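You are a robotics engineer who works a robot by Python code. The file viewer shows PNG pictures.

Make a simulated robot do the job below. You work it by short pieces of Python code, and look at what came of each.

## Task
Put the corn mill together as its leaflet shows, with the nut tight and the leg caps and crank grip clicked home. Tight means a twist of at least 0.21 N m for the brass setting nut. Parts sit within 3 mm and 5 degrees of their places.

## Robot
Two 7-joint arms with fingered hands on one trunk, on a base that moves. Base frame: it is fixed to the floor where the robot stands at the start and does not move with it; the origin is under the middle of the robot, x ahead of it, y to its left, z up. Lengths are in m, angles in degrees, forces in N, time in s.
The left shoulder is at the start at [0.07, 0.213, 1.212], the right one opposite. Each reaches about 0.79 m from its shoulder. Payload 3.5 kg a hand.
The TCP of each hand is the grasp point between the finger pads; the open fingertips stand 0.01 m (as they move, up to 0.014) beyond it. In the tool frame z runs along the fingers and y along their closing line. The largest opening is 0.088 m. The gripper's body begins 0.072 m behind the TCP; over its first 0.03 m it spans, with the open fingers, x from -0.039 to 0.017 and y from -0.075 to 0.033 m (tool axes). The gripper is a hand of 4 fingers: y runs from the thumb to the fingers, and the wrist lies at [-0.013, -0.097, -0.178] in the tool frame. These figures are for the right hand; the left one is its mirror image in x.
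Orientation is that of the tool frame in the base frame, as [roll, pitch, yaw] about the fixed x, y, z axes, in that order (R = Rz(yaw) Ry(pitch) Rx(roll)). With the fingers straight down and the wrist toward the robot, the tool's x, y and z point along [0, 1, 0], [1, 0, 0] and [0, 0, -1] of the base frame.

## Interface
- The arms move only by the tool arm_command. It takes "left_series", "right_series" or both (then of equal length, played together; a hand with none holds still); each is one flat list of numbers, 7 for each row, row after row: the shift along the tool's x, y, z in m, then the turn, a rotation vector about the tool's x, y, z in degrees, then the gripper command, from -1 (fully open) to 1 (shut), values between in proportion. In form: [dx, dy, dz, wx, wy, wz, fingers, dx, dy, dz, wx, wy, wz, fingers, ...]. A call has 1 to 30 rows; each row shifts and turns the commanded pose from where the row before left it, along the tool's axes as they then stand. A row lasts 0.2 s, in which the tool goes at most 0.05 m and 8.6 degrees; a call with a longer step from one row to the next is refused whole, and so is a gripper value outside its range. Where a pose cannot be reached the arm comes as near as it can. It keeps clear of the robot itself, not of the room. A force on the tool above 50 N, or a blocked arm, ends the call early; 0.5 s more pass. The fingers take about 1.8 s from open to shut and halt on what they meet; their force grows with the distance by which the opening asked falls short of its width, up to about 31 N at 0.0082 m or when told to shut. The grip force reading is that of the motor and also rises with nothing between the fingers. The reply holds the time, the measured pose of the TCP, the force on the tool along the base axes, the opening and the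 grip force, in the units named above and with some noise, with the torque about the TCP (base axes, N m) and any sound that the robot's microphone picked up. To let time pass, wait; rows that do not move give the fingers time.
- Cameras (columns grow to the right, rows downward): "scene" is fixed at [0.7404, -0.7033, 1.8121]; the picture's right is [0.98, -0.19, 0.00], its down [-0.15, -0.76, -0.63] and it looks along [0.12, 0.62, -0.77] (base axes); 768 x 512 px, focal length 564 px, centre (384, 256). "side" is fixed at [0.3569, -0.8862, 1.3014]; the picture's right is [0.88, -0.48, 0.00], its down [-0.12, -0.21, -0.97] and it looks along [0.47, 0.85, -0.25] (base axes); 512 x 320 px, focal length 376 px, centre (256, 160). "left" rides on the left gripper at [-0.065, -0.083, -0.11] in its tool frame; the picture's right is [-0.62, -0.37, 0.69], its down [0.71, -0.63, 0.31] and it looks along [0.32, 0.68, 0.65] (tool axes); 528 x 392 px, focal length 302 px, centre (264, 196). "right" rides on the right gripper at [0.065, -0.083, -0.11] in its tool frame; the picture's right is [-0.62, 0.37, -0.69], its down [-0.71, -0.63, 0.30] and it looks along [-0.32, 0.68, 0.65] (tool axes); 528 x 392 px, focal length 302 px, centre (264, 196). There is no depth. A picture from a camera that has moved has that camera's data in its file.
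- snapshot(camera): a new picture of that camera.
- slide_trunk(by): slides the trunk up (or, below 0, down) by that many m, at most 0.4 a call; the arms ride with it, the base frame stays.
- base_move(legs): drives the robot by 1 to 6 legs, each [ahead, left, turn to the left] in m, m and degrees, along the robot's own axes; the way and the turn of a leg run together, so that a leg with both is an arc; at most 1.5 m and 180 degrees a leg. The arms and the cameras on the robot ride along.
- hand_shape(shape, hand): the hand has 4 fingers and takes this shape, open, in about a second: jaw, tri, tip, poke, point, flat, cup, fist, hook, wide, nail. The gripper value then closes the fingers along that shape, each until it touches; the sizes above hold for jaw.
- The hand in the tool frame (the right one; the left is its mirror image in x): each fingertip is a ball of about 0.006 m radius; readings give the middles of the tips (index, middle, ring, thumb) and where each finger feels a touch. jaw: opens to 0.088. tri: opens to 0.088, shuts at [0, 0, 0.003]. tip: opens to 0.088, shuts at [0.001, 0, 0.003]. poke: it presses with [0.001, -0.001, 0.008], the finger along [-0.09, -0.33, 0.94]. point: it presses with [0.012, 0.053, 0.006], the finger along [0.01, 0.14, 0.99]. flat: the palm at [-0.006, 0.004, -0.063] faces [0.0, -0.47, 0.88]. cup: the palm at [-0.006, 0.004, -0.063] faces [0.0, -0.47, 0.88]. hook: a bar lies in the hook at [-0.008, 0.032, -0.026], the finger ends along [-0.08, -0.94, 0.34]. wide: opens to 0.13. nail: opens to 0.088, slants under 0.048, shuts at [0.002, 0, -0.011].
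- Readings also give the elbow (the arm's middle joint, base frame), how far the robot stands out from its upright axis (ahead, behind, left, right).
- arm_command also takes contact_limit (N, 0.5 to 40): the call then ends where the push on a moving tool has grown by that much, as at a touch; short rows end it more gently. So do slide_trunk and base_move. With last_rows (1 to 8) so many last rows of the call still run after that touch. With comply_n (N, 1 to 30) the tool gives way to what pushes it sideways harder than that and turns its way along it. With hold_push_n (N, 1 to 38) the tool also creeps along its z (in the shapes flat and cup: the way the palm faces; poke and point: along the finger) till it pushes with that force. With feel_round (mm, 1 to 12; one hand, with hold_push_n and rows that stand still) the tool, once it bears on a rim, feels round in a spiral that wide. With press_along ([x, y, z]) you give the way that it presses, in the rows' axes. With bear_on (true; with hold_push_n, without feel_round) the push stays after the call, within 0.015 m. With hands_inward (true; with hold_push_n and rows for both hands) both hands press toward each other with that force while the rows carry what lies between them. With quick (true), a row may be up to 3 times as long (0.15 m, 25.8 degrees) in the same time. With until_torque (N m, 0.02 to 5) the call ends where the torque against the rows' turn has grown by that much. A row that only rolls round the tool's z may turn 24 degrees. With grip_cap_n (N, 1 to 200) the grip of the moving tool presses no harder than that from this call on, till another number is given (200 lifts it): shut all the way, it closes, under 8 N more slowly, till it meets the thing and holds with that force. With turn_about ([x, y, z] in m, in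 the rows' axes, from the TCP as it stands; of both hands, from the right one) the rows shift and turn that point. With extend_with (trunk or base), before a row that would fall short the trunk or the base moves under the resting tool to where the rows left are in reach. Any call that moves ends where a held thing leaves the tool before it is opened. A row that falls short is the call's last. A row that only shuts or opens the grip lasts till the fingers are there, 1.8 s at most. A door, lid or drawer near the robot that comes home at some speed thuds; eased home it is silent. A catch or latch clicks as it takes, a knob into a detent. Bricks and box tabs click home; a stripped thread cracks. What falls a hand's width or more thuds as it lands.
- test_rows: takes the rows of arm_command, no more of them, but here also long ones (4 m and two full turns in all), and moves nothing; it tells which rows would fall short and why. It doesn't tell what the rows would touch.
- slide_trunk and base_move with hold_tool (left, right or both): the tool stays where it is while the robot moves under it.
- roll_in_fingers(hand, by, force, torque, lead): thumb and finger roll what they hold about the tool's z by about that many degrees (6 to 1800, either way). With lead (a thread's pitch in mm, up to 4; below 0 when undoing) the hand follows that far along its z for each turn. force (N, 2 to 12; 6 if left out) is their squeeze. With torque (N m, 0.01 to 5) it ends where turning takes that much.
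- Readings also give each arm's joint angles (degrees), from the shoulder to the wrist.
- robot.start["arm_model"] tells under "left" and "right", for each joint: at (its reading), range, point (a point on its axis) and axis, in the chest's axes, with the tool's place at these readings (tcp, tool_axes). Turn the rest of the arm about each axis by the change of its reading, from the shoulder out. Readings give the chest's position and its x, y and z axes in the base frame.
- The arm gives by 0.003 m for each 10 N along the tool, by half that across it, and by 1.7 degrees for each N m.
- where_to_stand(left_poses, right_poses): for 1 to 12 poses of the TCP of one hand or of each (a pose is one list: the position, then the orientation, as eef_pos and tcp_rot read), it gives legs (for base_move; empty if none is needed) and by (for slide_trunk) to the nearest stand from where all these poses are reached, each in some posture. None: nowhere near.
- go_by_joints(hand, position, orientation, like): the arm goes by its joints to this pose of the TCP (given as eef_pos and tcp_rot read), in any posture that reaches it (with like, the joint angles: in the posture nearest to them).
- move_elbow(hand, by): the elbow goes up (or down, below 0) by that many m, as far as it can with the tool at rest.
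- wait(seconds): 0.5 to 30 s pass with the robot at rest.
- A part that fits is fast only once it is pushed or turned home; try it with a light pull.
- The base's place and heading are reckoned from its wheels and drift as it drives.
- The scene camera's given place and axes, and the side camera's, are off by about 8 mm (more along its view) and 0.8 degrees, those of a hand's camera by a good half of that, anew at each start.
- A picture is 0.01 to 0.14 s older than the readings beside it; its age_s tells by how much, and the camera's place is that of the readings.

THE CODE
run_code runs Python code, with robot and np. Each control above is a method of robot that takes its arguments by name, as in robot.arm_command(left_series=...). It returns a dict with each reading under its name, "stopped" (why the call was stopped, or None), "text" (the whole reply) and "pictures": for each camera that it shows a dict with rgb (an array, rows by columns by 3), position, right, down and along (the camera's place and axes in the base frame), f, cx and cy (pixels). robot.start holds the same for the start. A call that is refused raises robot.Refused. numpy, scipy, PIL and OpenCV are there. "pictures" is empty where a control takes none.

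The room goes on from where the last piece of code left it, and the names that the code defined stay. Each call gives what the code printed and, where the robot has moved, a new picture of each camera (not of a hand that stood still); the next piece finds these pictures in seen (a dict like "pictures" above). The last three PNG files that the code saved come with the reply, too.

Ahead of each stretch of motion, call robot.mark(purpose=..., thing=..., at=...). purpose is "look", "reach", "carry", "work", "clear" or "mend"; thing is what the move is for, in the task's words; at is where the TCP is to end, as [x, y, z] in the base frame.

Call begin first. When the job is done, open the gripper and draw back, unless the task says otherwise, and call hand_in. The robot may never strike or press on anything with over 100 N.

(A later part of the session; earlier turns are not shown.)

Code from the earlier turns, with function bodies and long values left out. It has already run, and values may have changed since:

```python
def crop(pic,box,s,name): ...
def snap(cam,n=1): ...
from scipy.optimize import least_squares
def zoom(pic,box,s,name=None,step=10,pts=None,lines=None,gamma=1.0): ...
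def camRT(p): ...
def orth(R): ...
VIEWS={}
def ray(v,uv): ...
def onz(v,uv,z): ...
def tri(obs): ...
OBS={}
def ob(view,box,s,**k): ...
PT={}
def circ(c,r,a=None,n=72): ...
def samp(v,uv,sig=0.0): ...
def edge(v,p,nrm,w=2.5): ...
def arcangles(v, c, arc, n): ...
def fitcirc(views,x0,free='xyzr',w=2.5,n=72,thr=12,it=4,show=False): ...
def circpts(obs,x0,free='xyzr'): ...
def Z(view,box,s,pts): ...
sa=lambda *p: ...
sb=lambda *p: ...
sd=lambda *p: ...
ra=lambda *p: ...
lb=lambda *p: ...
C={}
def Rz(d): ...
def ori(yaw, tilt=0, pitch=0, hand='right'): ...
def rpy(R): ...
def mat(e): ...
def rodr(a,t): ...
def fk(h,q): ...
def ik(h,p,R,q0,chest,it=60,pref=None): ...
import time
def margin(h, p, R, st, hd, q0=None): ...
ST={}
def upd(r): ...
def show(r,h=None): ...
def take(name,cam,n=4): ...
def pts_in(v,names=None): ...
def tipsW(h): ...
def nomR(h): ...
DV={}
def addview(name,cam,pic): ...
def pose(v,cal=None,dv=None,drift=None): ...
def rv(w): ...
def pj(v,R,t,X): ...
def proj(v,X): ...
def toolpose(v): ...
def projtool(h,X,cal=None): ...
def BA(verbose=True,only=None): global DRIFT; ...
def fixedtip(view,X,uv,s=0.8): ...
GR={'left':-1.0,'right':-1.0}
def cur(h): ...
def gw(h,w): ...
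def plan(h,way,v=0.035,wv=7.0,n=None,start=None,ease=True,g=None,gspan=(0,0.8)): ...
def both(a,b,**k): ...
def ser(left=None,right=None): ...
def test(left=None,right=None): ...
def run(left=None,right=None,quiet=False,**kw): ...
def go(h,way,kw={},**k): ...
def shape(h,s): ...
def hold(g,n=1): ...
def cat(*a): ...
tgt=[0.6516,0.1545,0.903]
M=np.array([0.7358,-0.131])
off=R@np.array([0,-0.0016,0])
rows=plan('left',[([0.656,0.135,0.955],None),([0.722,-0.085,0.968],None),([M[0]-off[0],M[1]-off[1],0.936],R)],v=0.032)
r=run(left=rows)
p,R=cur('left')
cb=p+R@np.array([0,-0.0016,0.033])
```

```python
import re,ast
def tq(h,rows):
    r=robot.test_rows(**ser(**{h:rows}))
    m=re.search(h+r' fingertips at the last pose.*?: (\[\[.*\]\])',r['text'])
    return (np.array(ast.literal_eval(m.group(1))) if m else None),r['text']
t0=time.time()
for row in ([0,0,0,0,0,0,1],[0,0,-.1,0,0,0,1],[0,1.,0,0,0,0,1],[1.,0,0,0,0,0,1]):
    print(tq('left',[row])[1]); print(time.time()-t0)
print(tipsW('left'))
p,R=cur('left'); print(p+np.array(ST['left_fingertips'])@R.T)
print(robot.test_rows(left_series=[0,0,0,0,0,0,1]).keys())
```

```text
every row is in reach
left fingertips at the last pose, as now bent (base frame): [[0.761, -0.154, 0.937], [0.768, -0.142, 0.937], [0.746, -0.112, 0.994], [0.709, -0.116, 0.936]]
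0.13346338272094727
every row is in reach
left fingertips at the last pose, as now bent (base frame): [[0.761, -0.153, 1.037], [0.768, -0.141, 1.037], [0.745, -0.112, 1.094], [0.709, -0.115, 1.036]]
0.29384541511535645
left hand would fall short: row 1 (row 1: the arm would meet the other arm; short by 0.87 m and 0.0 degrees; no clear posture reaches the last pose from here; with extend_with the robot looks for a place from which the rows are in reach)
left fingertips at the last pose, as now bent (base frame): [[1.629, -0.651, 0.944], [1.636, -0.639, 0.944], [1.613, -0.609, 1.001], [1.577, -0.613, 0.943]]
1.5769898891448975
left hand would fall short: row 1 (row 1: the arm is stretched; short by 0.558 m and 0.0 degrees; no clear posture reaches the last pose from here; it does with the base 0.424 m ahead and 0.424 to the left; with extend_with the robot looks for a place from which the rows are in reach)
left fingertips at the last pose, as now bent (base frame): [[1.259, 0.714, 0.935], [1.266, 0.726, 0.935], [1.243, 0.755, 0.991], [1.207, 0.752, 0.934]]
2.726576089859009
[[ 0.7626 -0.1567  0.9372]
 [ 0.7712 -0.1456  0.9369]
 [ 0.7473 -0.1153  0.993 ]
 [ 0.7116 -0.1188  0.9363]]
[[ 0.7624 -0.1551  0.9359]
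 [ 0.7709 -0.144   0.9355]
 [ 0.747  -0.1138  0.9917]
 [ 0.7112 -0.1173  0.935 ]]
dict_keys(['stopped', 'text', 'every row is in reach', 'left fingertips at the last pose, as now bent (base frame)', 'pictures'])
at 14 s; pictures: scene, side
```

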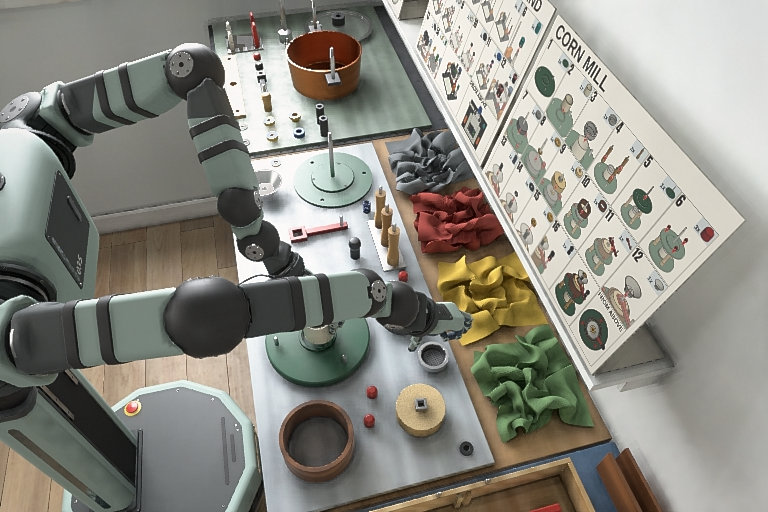

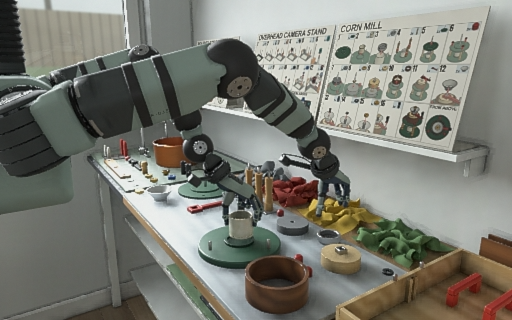

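```python
def cmd(h):
    g=GR[h]
    a=tq(h,[[0,0,0,0,0,0,g]])[0]; y=(tq(h,[[0,1.,0,0,0,0,g]])[0]-a).mean(0); x=(tq(h,[[1.,0,0,0,0,0,g]])[0]-a).mean(0)
    R=orth(np.stack([x,y,np.cross(x,y)],1)); p=(a-np.array(ST[h+'_fingertips'])@R.T).mean(0)
    return p,R
_plan=plan
def plan(h,way,start=None,**k): return _plan(h,way,start=cmd(h) if start is None else start,**k)
def both(a,b):
    a=dict(a,start=a.get('start') or cmd('left')); b=dict(b,start=b.get('start') or cmd('right'))
    N=max(len(plan('left',**a)),len(plan('right',**b)))
    return plan('left',n=N,**a),plan('right',n=N,**b)
ob('L4',(130,30),3.5,pinC=(615,463),pinB=(1243,1098),pinA=(384,1153),cap2=(659,246),cap3=(779,48),run=(450,45))
BA(only=['pinA','pinB','pinC','cap2','cap3','run'])
print('DV',DV['L4'])
ri=circpts(Z('L4',(130,30),3.5,[(892,870),(740,1066),(850,1000),(865,780)]),[.7354,-.1313,.8908,.0303],'xy')
ro=circpts(Z('L4',(130,30),3.5,[(935,880),(745,1110),(875,1040),(900,765),(660,1088)]),[.7354,-.1313,.8908,.0355],'xy')
p,R=toolpose('L4')
cb=circpts(Z('L4',(130,30),3.5,[(822,830),(790,730),(740,680),(800,930),(740,1000)]),[.739,-.1334,p[2]-.032,.0287],'xy')
ct=circpts(Z('L4',(130,30),3.5,[(490,577),(620,770),(400,620),(340,700),(590,640)]),[.739,-.1334,p[2]+.017,.0287],'xy')
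print(ri,ro,cb,ct,np.mean([PT[k] for k in('pinA','pinB','pinC')],0))
pc,Rc=cmd('left'); print(pc,rpy(Rc),p,rpy(R))
```

```text
cost 55.544800048966714 196 drift [ 0.0013 -0.0003 -0.0016]
scene [  0.    4.1 -10.7] [ 0.14  0.66 -0.65] +- [3.4 2.9 2.3]
side [ 3.7 -4.1  9.1] [-0.21  0.45  0.26] +- [2.5 2.4 2.7]
left [-3.5 -2.5 -3.2] [0.37 0.14 0.07] +- [0.7 0.8 1.2]
right [-0.9  2.5 -2. ] [-0.06 -0.4  -0.23] +- [0.8 0.7 1.3]
pinA [ 0.7721 -0.0609  0.9065] [1.  0.6 1. ] {'left0': [0.2, -0.6]}
pinB [ 0.659  -0.1355  0.9066] [1.  0.7 1.1] {}
pinC [ 0.7789 -0.1963  0.9064] [1.1 0.7 1.1] {'side0': [0.3, 0.7], 'R1': [-0.9, 0.1]}
cap2 [ 0.8185 -0.2622  0.8775] [1.2 0.8 1.1] {}
cap3 [ 0.8043 -0.3143  0.8774] [1.2 0.9 1.1] {}
run [ 0.8955 -0.313   0.9086] [1.3 0.9 1.1] {}
DV [-0.0002 -0.0001  0.0002 -0.0006  0.0003 -0.0008]
[ 0.7372 -0.1314  0.8908  0.0303] [ 0.7359 -0.1309  0.8908  0.0355] [ 0.7402 -0.1342  0.9061  0.0287] [ 0.7402 -0.1335  0.9551  0.0287] [ 0.7367 -0.1309  0.9065]
[ 0.7385 -0.1327  0.9395] [179.5989   0.129   60.1792] [ 0.7404 -0.1342  0.9381] [179.6958   0.2124  59.9255]
at 14 s; pictures: scene, side
```

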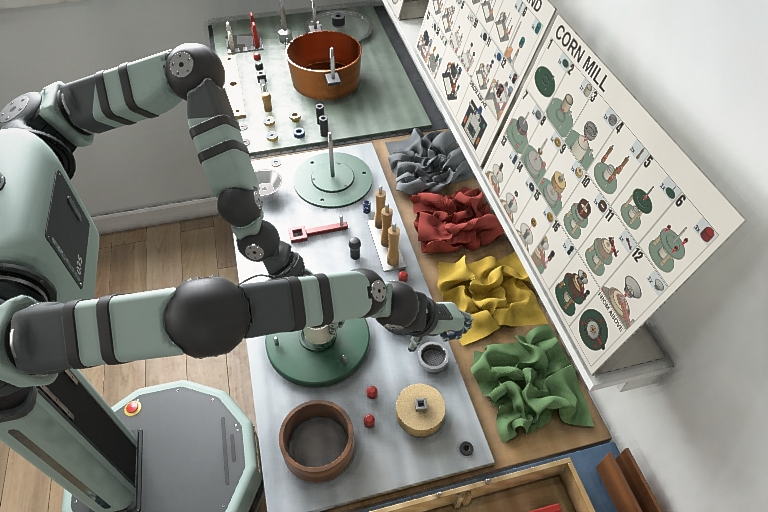

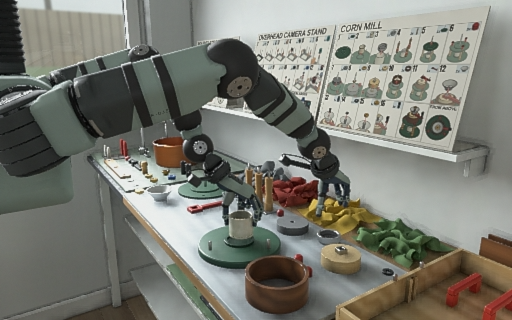

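```python
M=np.array([0.7366,-0.1311])
def down(h,dxy,z1,z2,R=None,v=0.005,lim=4,start=None,v1=0.008,**kw):
    """shift by dxy while sinking z1, then straight down to z2 in all, ending at a touch"""
    pc,Rc=start or cmd(h); R=Rc if R is None else R
    a=pc+[dxy[0],dxy[1],-z1]; b=pc+[dxy[0],dxy[1],-z2]
    rows=cat(_plan(h,[(a,R)],start=(pc,Rc),v=v1,ease=False),_plan(h,[(b,R)],start=(a,R),v=v,ease=False))
    return run(**{h:rows},contact_limit=lim,**kw)
robot.mark(purpose='carry',thing='cup',at=[M[0],M[1],0.918])
r=down('left',(-0.0036,0.0029),0.007,0.025,R=ori(-30),start=(pc,Rc))
take('L5','left');take('sd5','side')
zoom(VIEWS['L5'],(200,170,420,392),5,'a.png')
zoom(VIEWS['sd5'],(190,180,290,270),10,'b.png')
```

```text
t 16.0 stopped stopped in row 6 (left hand): the force on the tool changed by as much as was asked; the commanded pose now lies on the row's line, as far along as the tool got
  > left joints allow a turn about the tool's z of: [130.0, -50.0]
  > stopped in row 6 (left hand): the force on the tool changed by as much as was asked; the commanded pose now lies on the row's line, as far along as the tool got
  left [0.7352, -0.1314, 0.9262] [-180.0, 0.2, 59.9] F [1.6, -1.4, 0.9] T [0.01, -0.05, -0.02] w 0.0513 g 14.3 q [110.7, -2.6, 54.5, 99.6, 36.9, 19.6, -22.8] el [0.5995, 0.1285, 1.3013]
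   cam-tcp [ 0.7359 -0.1304  0.9232] [-179.81    0.39   59.92]
at 16 s; pictures: scene, left, side, a.png, b.png
```

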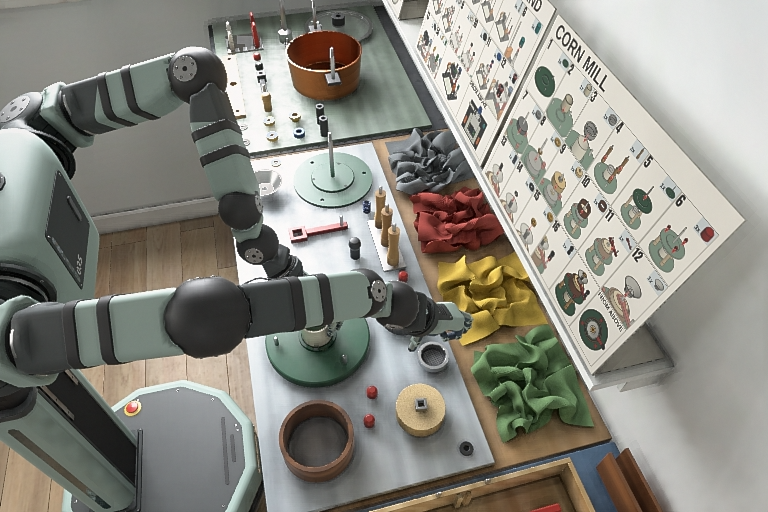

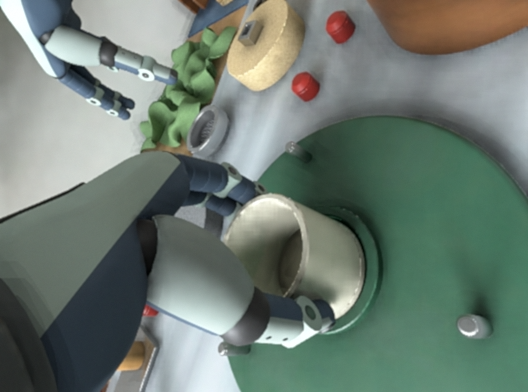

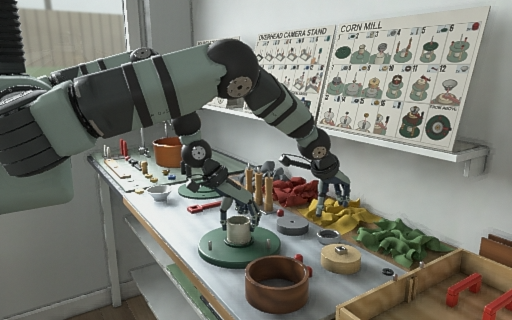

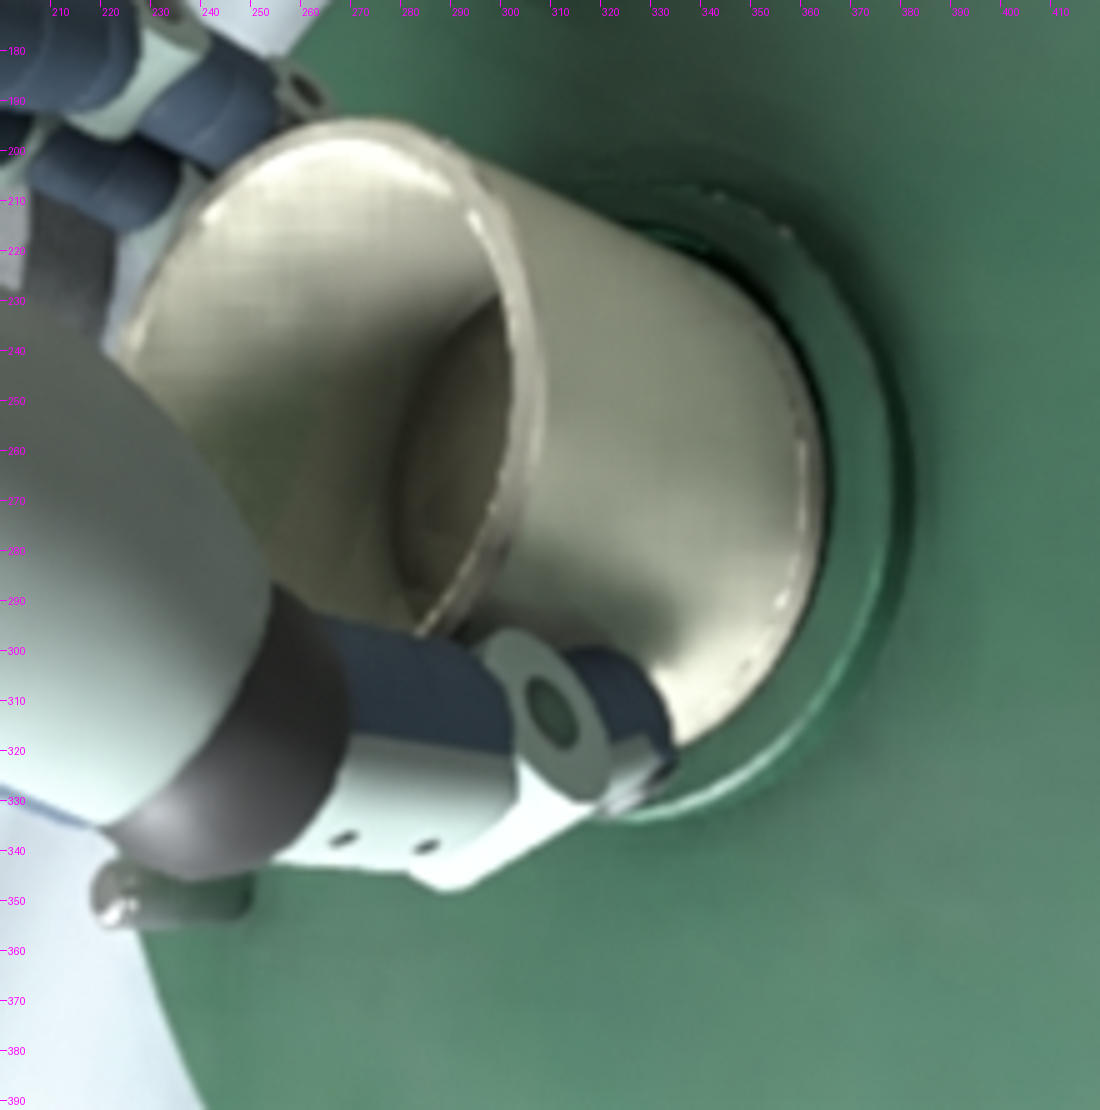

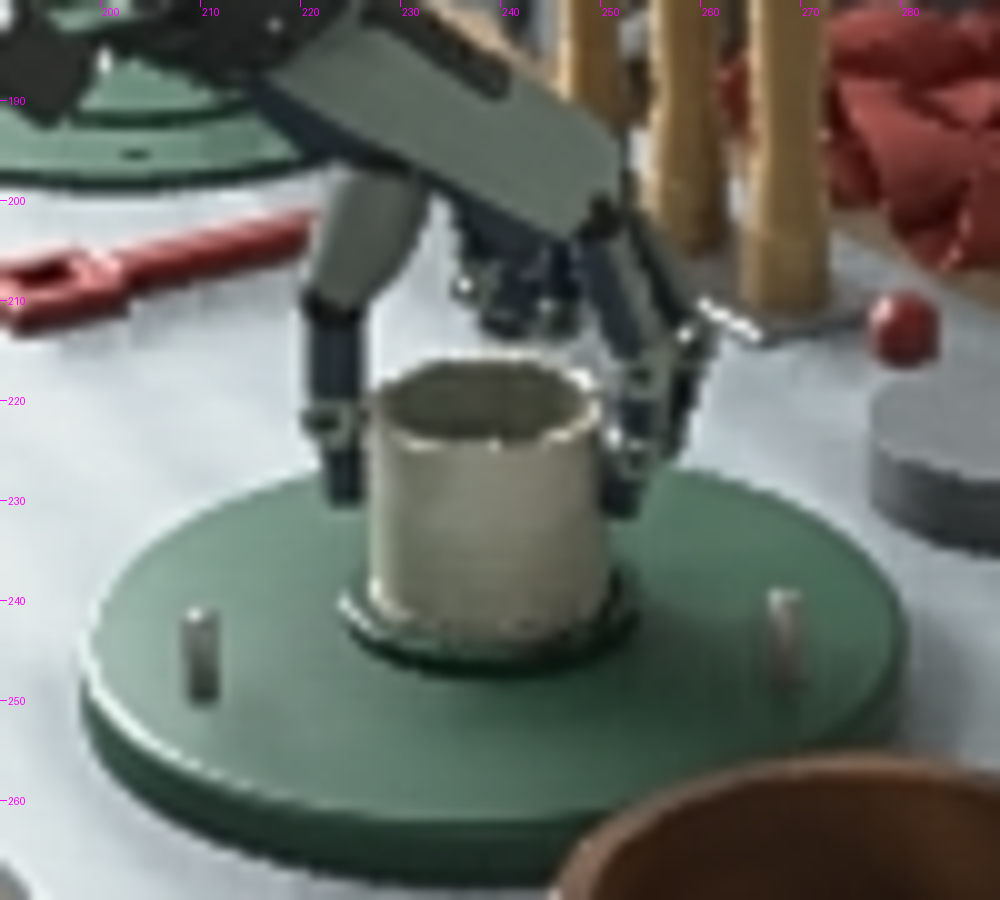

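```python
r=down('left',(0.0007,-0.0008),0.001,0.012,v=0.003,lim=5)
take('L6','left');take('sd6','side')
zoom(VIEWS['L6'],(200,170,420,392),5,'a.png')
zoom(VIEWS['sd6'],(190,180,290,270),10,'b.png')
```

```text
t 17.4 stopped stopped in row 5 (left hand): the force on the tool changed by as much as was asked; the commanded pose now lies on the row's line, as far along as the tool got
  > left joints allow a turn about the tool's z of: [130.0, -50.0]
  > stopped in row 5 (left hand): the force on the tool changed by as much as was asked; the commanded pose now lies on the row's line, as far along as the tool got
  left [0.7362, -0.1336, 0.9218] [-179.9, 0.3, 59.9] F [-1.2, -2.7, 2.8] T [0.02, 0.02, 0.01] w 0.0502 g 14.1 q [110.3, -3.1, 54.2, 98.9, 36.6, 19.5, -22.9] el [0.5983, 0.129, 1.2987]
   cam-tcp [ 0.7346 -0.1323  0.9217] [-179.74    0.28   59.92]
at 17 s; pictures: scene, side, a.png, b.png
```

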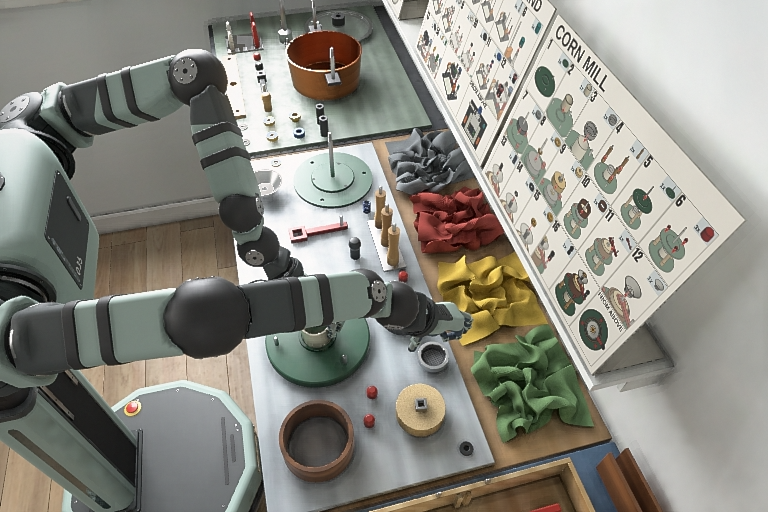

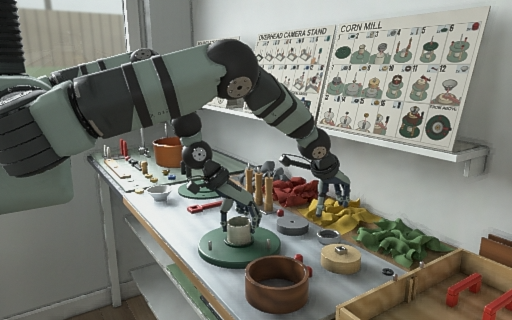

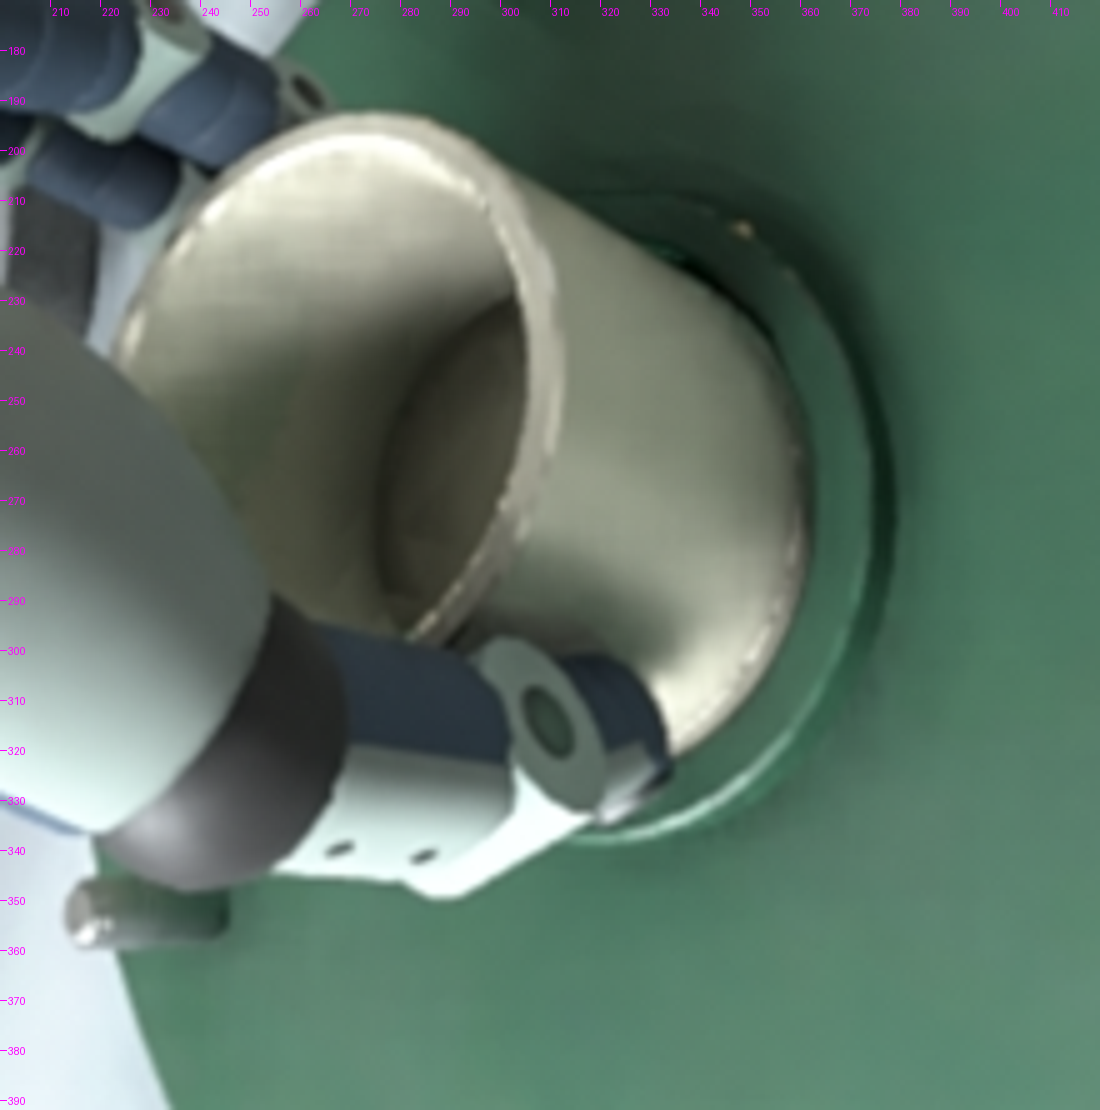

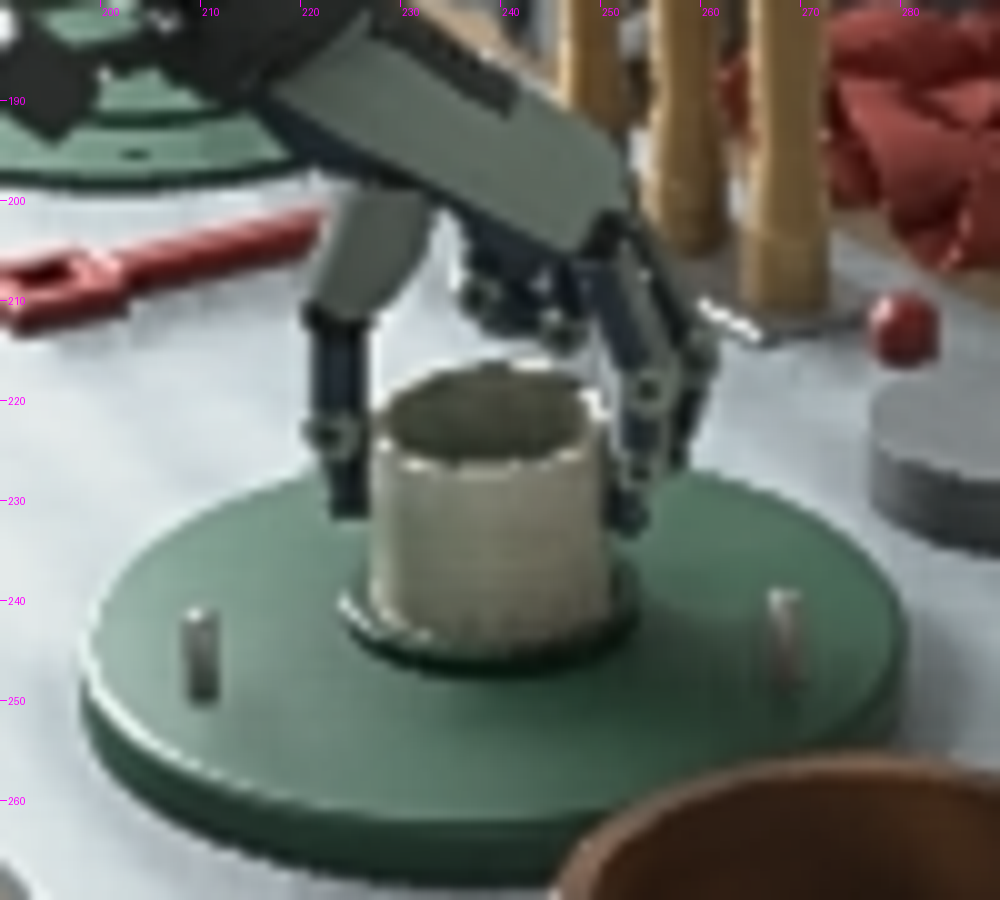

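```python
def basis(n):
    n=np.array(n,float)/np.linalg.norm(n); a=np.cross([0,1,0],n); a/=np.linalg.norm(a); return np.stack([a,np.cross(n,a),n],1)
def circ3(c,n,r,N=72):
    B=basis(n); a=np.linspace(0,2*np.pi,N,endpoint=False); return np.array(c)+r*(np.outer(np.cos(a),B[:,0])+np.outer(np.sin(a),B[:,1]))
def d2c(v,uv,c,n,r):
    P=proj(v,circ3(c,n,r,360)); d=np.linalg.norm(P-uv,axis=1); i=d.argmin(); t=P[(i+1)%360]-P[i-1]; t/=np.linalg.norm(t)
    return t[0]*(uv[1]-P[i][1])-t[1]*(uv[0]-P[i][0])
def fitrev(groups,c0,n0=(0,0,1),sig=(.01,.01,.002,.2,.2)):
    """groups: list of (height along the axis from c, radius, obs). Gives c and the axis."""
    x0=np.r_[c0,n0[0]/n0[2],n0[1]/n0[2]]
    def res(x):
        n=np.array([x[3],x[4],1]); n/=np.linalg.norm(n)
        return np.r_[[d2c(v,np.array(uv),x[:3]+h*n,n,r)/.5 for h,r,o in groups for v,uv in o],(x-x0)/np.array(sig)]
    s=least_squares(res,x0,x_scale=[.001]*3+[.01]*2,diff_step=None); x=s.x; n=np.array([x[3],x[4],1]); n/=np.linalg.norm(n)
    print('c',x[:3],'lean deg',np.round(np.degrees(np.arctan(x[3:])),1),'rms',np.round(np.sqrt(np.mean(s.fun[:-5]**2))*.5,2),'+-',np.round(np.sqrt(np.diag(np.linalg.inv(s.jac.T@s.jac)))*[1e3,1e3,1e3,57,57],1))
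    return x[:3],n
top=Z('L6',(200,170),5,[(370,112),(566,380),(250,145),(160,250),(112,350),(480,155),(545,260),(530,520)])+Z('sd6',(190,180),10,[(372,430),(606,412),(495,360),(480,470)])
bot=Z('L6',(200,170),5,[(810,490),(780,650),(720,725)])
c,n=fitrev([(0.049,.0285,top),(0.001,.0285,bot)],[.736,-.131,.889])
ro=circpts(Z('L6',(200,170),5,[(872,500),(610,843),(800,735),(742,230),(835,330),(710,815)]),[.7354,-.1313,.8908,.0355],'xy'); print(ro)
print(toolpose('L6')[0],DV.get('L6'))
zoom(VIEWS['L6'],(200,170,420,392),5,'a.png',lines=[proj('L6',circ3(c,n,.0285)),proj('L6',circ3(c+.049*n,n,.0285)),proj('L6',circ(ro,.030))])
```

```text
c [ 0.7338 -0.1301  0.8914] lean deg [-1.7 -3.8] rms 0.7 +- [0.3 0.4 0.3 0.2 0.5]
[ 0.7346 -0.1308  0.8908  0.0355]
[ 0.7346 -0.1323  0.9217] None
at 17 s; pictures: a.png
```

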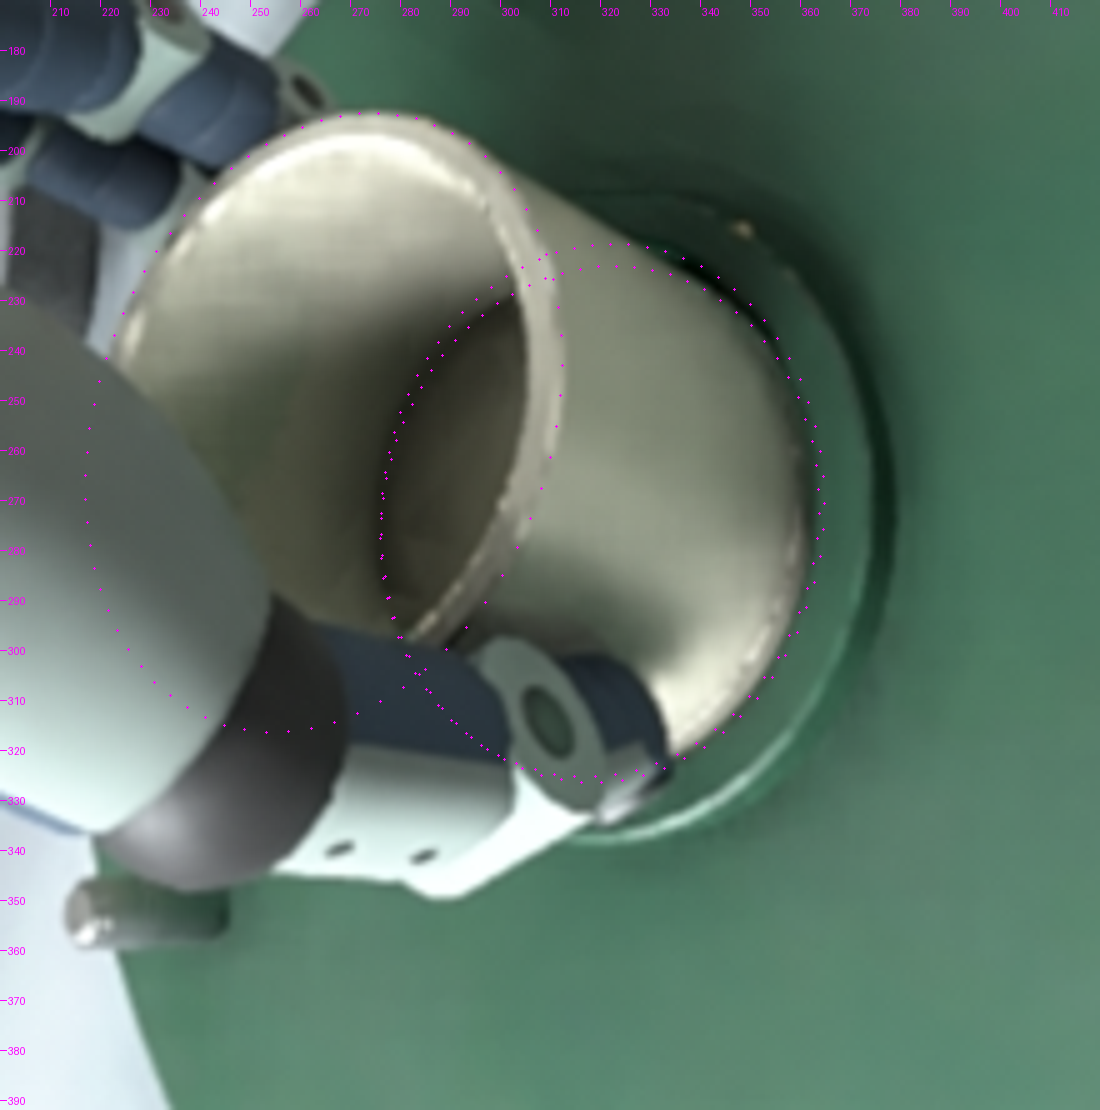

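```python
def upright(n):
    w=np.cross(n,[0,0,1.]); return rv(w/np.linalg.norm(w)*np.arcsin(np.linalg.norm(w)))
pc,Rc=cmd('left'); p,R=toolpose('L6'); print(pc,p)
Q=upright(n); foot=c-p   # from the TCP to the cup's foot
d=foot-Q@foot+np.array([0.0008,-0.0009,0.0015]); print(d)
robot.mark(purpose='mend',thing='cup',at=[M[0],M[1],0.918])
a=pc+d
rows=cat(_plan('left',[(a,Q@Rc)],start=(pc,Rc),n=2,ease=False),_plan('left',[(a-[0,0,.011],Q@Rc)],start=(a,Q@Rc),v=.003,ease=False))
r=run(left=rows,contact_limit=6)
take('L7','left');take('sd7','side')
zoom(VIEWS['L7'],(200,170,420,392),5,'a.png')
zoom(VIEWS['sd7'],(190,180,290,270),10,'b.png')
```

```text
[ 0.7358 -0.1301  0.9218] [ 0.7346 -0.1323  0.9217]
[0.0017 0.0011 0.0015]
t 19.1 stopped stopped in row 6 (left hand): the force on the tool changed by as much as was asked; the commanded pose now lies on the row's line, as far along as the tool got
  > left joints allow a turn about the tool's z of: [130.0, -60.0]
  > stopped in row 6 (left hand): the force on the tool changed by as much as was asked; the commanded pose now lies on the row's line, as far along as the tool got
  left [0.7359, -0.1314, 0.9212] [179.8, 4.1, 59.8] F [-0.1, -0.1, -0.7] T [-0.05, -0.01, -0.01] w 0.0502 g 14.2 q [109.2, -0.1, 53.7, 99.5, 32.4, 19.1, -24.9] el [0.601, 0.1449, 1.2929]
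   cam-tcp [ 0.7368 -0.1306  0.9187] [179.92   4.16  59.75]
at 19 s; pictures: scene, left, side, a.png, b.png
```

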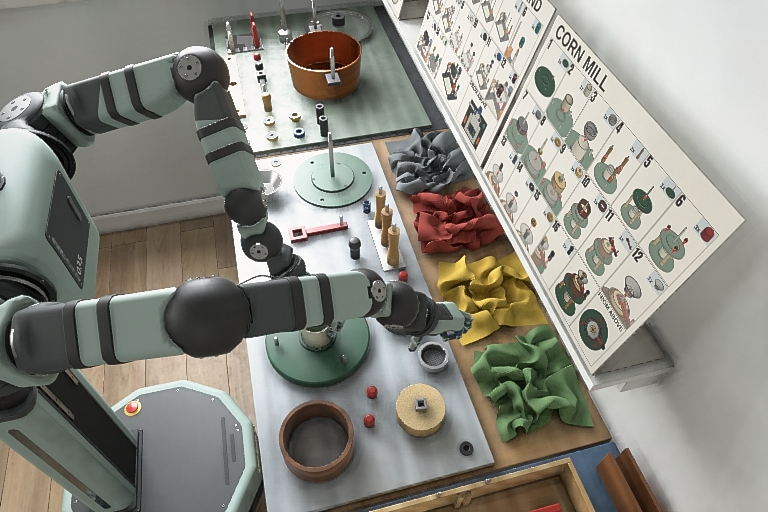

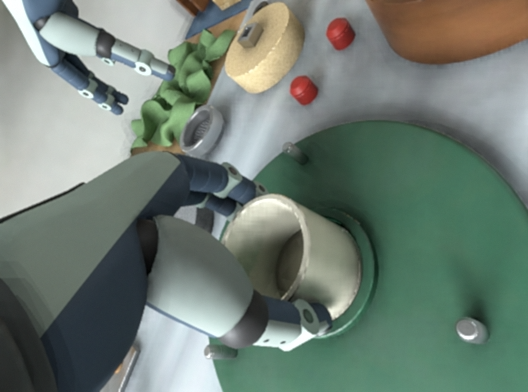

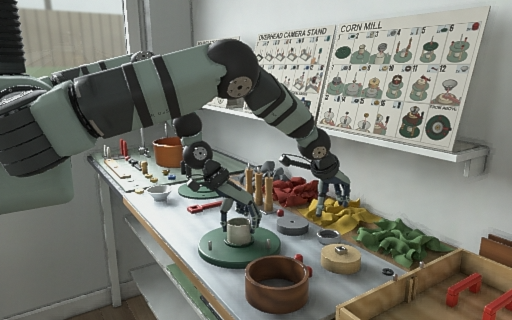

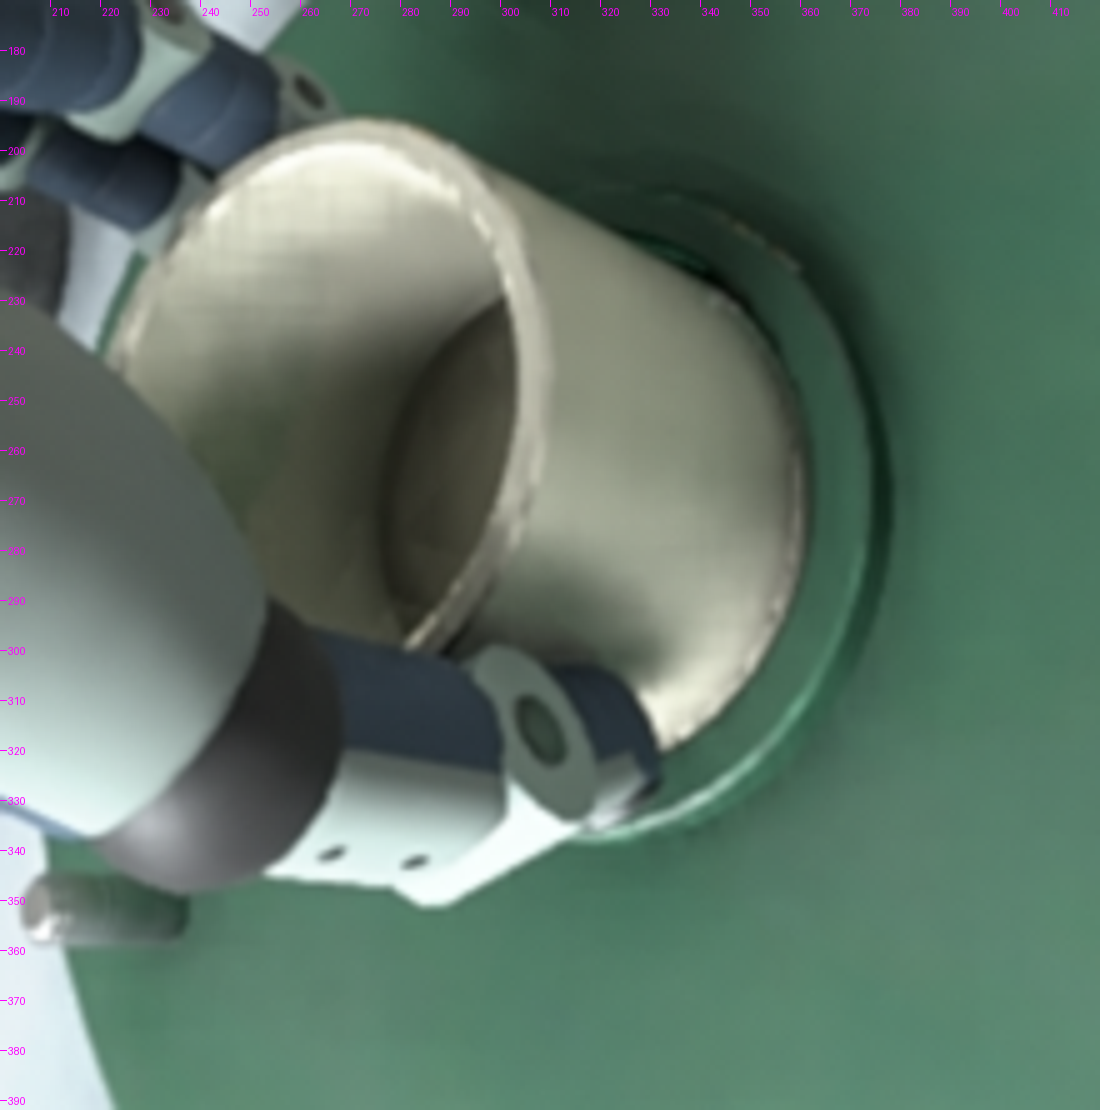

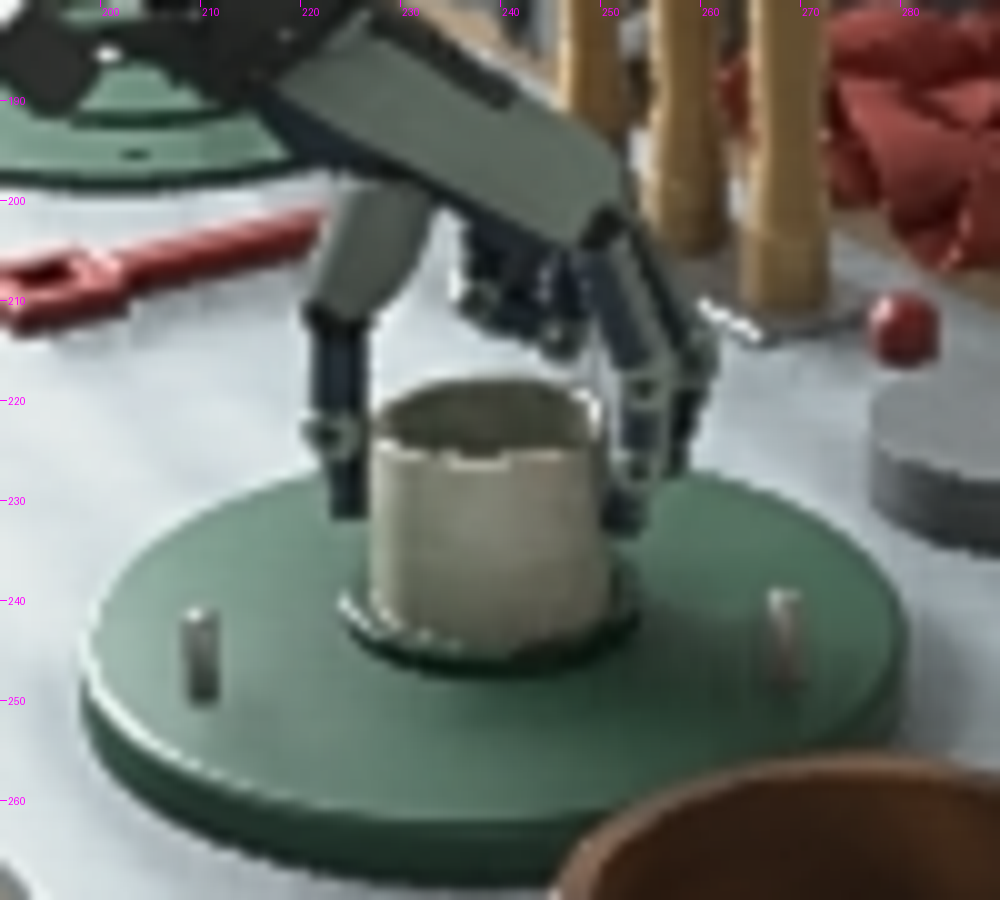

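```python
ct=circpts(Z('sd7',(190,180),10,[(372,430),(606,418),(490,378),(490,468)]),[M[0],M[1],.935,.0285],'z'); print('cup top side',ct)
c0=circpts(sd((176,385),(240,362),(298,380),(235,402)),[.6519,.1542,.92,.0285],'z'); print('cup top on the mat, side',c0)
# pin feet
def zon(v,uv,xy):
    zs=np.linspace(.85,1.2,3501); P=proj(v,np.c_[np.full(3501,xy[0]),np.full(3501,xy[1]),zs]); d=np.linalg.norm(P-uv,axis=1); return round(zs[d.argmin()],4),round(d.min(),1)
print('pinB foot',zon('sd7',(190+203/10,180+694/10),PT['pinB']),'pinC foot',zon('sd7',(190+787/10,180+677/10),PT['pinC']))
bt=circpts(Z('sd7',(190,180),10,[(500,820),(300,790),(88,660),(905,630),(750,483),(250,500)]),[M[0],M[1],.885,.099],'zr'); print('base top',bt)
ob('L7',(0,0),1,pinB=(468.7,328.7))
zoom(VIEWS['L7'],(190,120,510,392),4,'a.png',lines=[proj('L7',circ([*PT[k][:2],z],.004,n=16)) for k in('pinA','pinB','pinC') for z in(.885,.9065)]+[proj('L7',circ([*M,z],.0285)) for z in (.935,)])
del OBS['pinB']['L7']
```

```text
cup top side [ 0.7366 -0.1311  0.9352  0.0285]
cup top on the mat, side [0.6519 0.1542 0.9191 0.0285]
pinB foot (np.float64(0.8857), np.float64(0.1)) pinC foot (np.float64(0.8868), np.float64(0.4))
base top [ 0.7366 -0.1311  0.8848  0.0966]
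at 19 s; pictures: a.png
```

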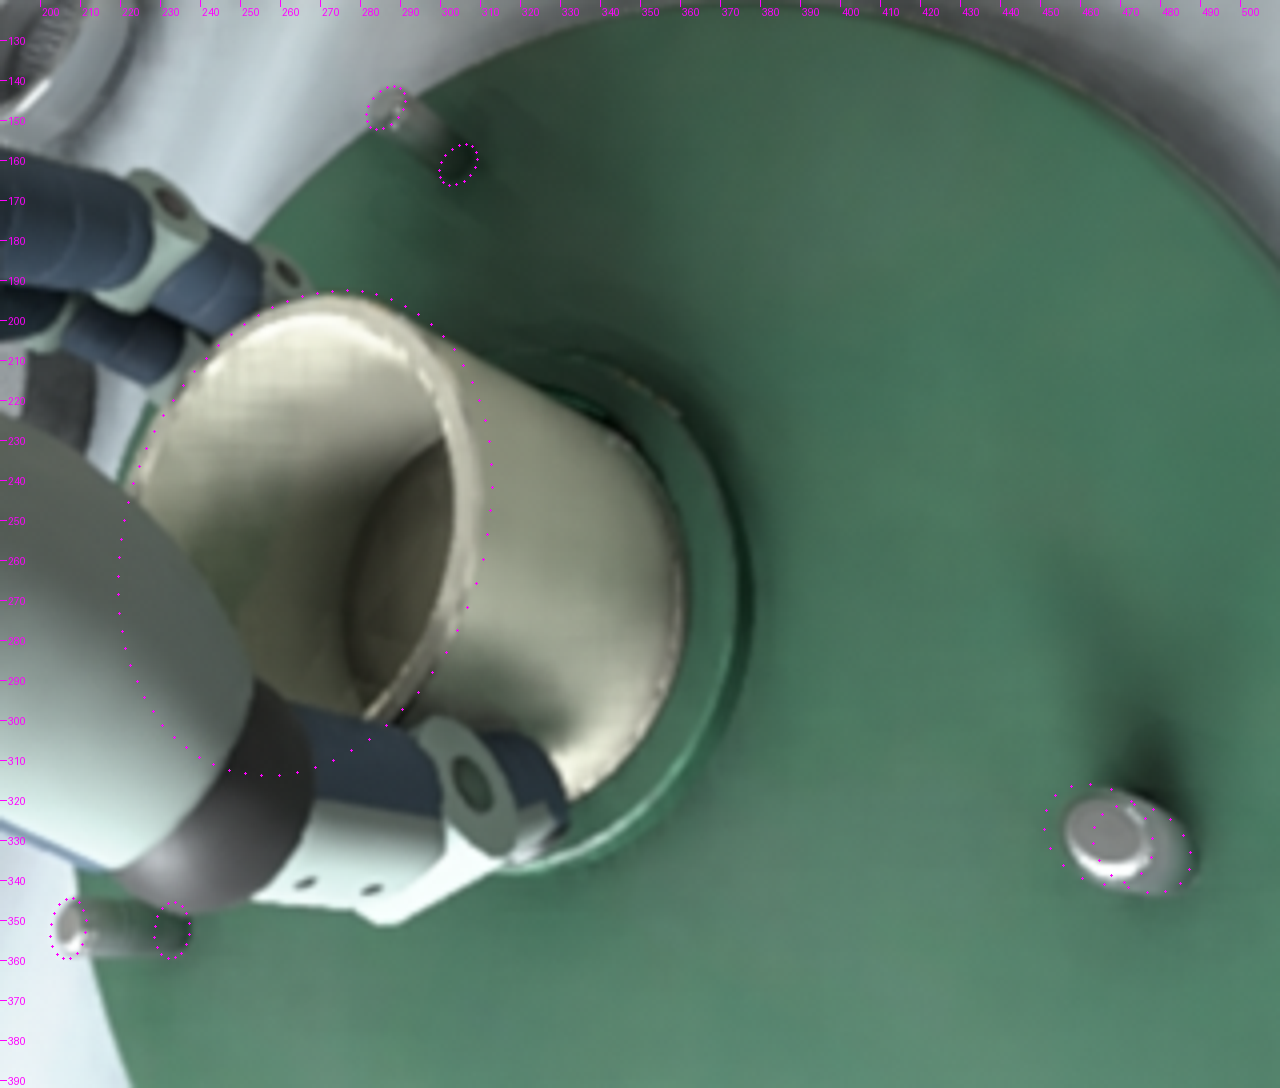

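```python
robot.mark(purpose='clear',thing='cup',at=[0.74,-0.125,0.99])
pc,Rc=cmd('left')
l3=PT['leg3']
rows=cat(hold(gw('left',0.074)),plan('left',[(pc+[0.002,0.004,0.06],None),([0.82,-0.05,1.035],None),([l3[0],l3[1],1.022],ori(-25))],start=(pc,Rc),g=gw('left',0.055),gspan=(0.4,0.9)))
rows[1:,6]=np.interp(np.arange(len(rows)-1),[3,len(rows)-3],[gw('left',0.074),gw('left',0.055)])
test(left=rows); r=run(left=rows)
take('L8','left'); take('R8','right')
st=circpts(Z('R2',(120,210),8,[(165,430),(480,103),(811,460),(490,835),(235,690),(720,720),(700,200),(270,200)]),[.9425,-.2153,.8907,.0288],'xy'); print(st)
zoom(VIEWS['L8'],(200,120,460,392),4.5,'a.png',pts=pts_in('L8'))
zoom(VIEWS['R8'],(120,210,240,330),8,'b.png',lines=[proj('R8',circ(st,st[3]))])
print(cmd('right')[0],toolpose('R2')[0],toolpose('R8')[0],ST['right_eef_pos'])
```

```text
TEST every row is in reach
left fingertips at the last pose, as now bent (base frame): [[0.94, 0.01, 1.018], [0.946, 0.023, 1.019], [0.922, 0.05, 1.077], [0.886, 0.045, 1.02]]
t 23.9 stopped None
  > left joints allow a turn about the tool's z of: [50.0, -60.0]
  left [0.9155, 0.0292, 1.0219] [180.0, -0.1, 65.0] F [0.4, 0.1, -0.7] T [0.01, -0.01, -0.01] w 0.0543 g 0.1 q [114.5, 10.6, 46.2, 67.3, 29.1, -14.1, -46.7] el [0.5918, 0.2001, 1.316]
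   cam-tcp [0.9163 0.0301 1.019 ] [-179.92    0.02   64.98]
[ 0.9434 -0.2153  0.8907  0.0288]
[ 0.9433 -0.2172  0.962 ] [ 0.9431 -0.2159  0.9605] [ 0.9434 -0.2166  0.9613] [0.9436, -0.2164, 0.9621]
at 24 s; pictures: scene, left, side, a.png, b.png
```

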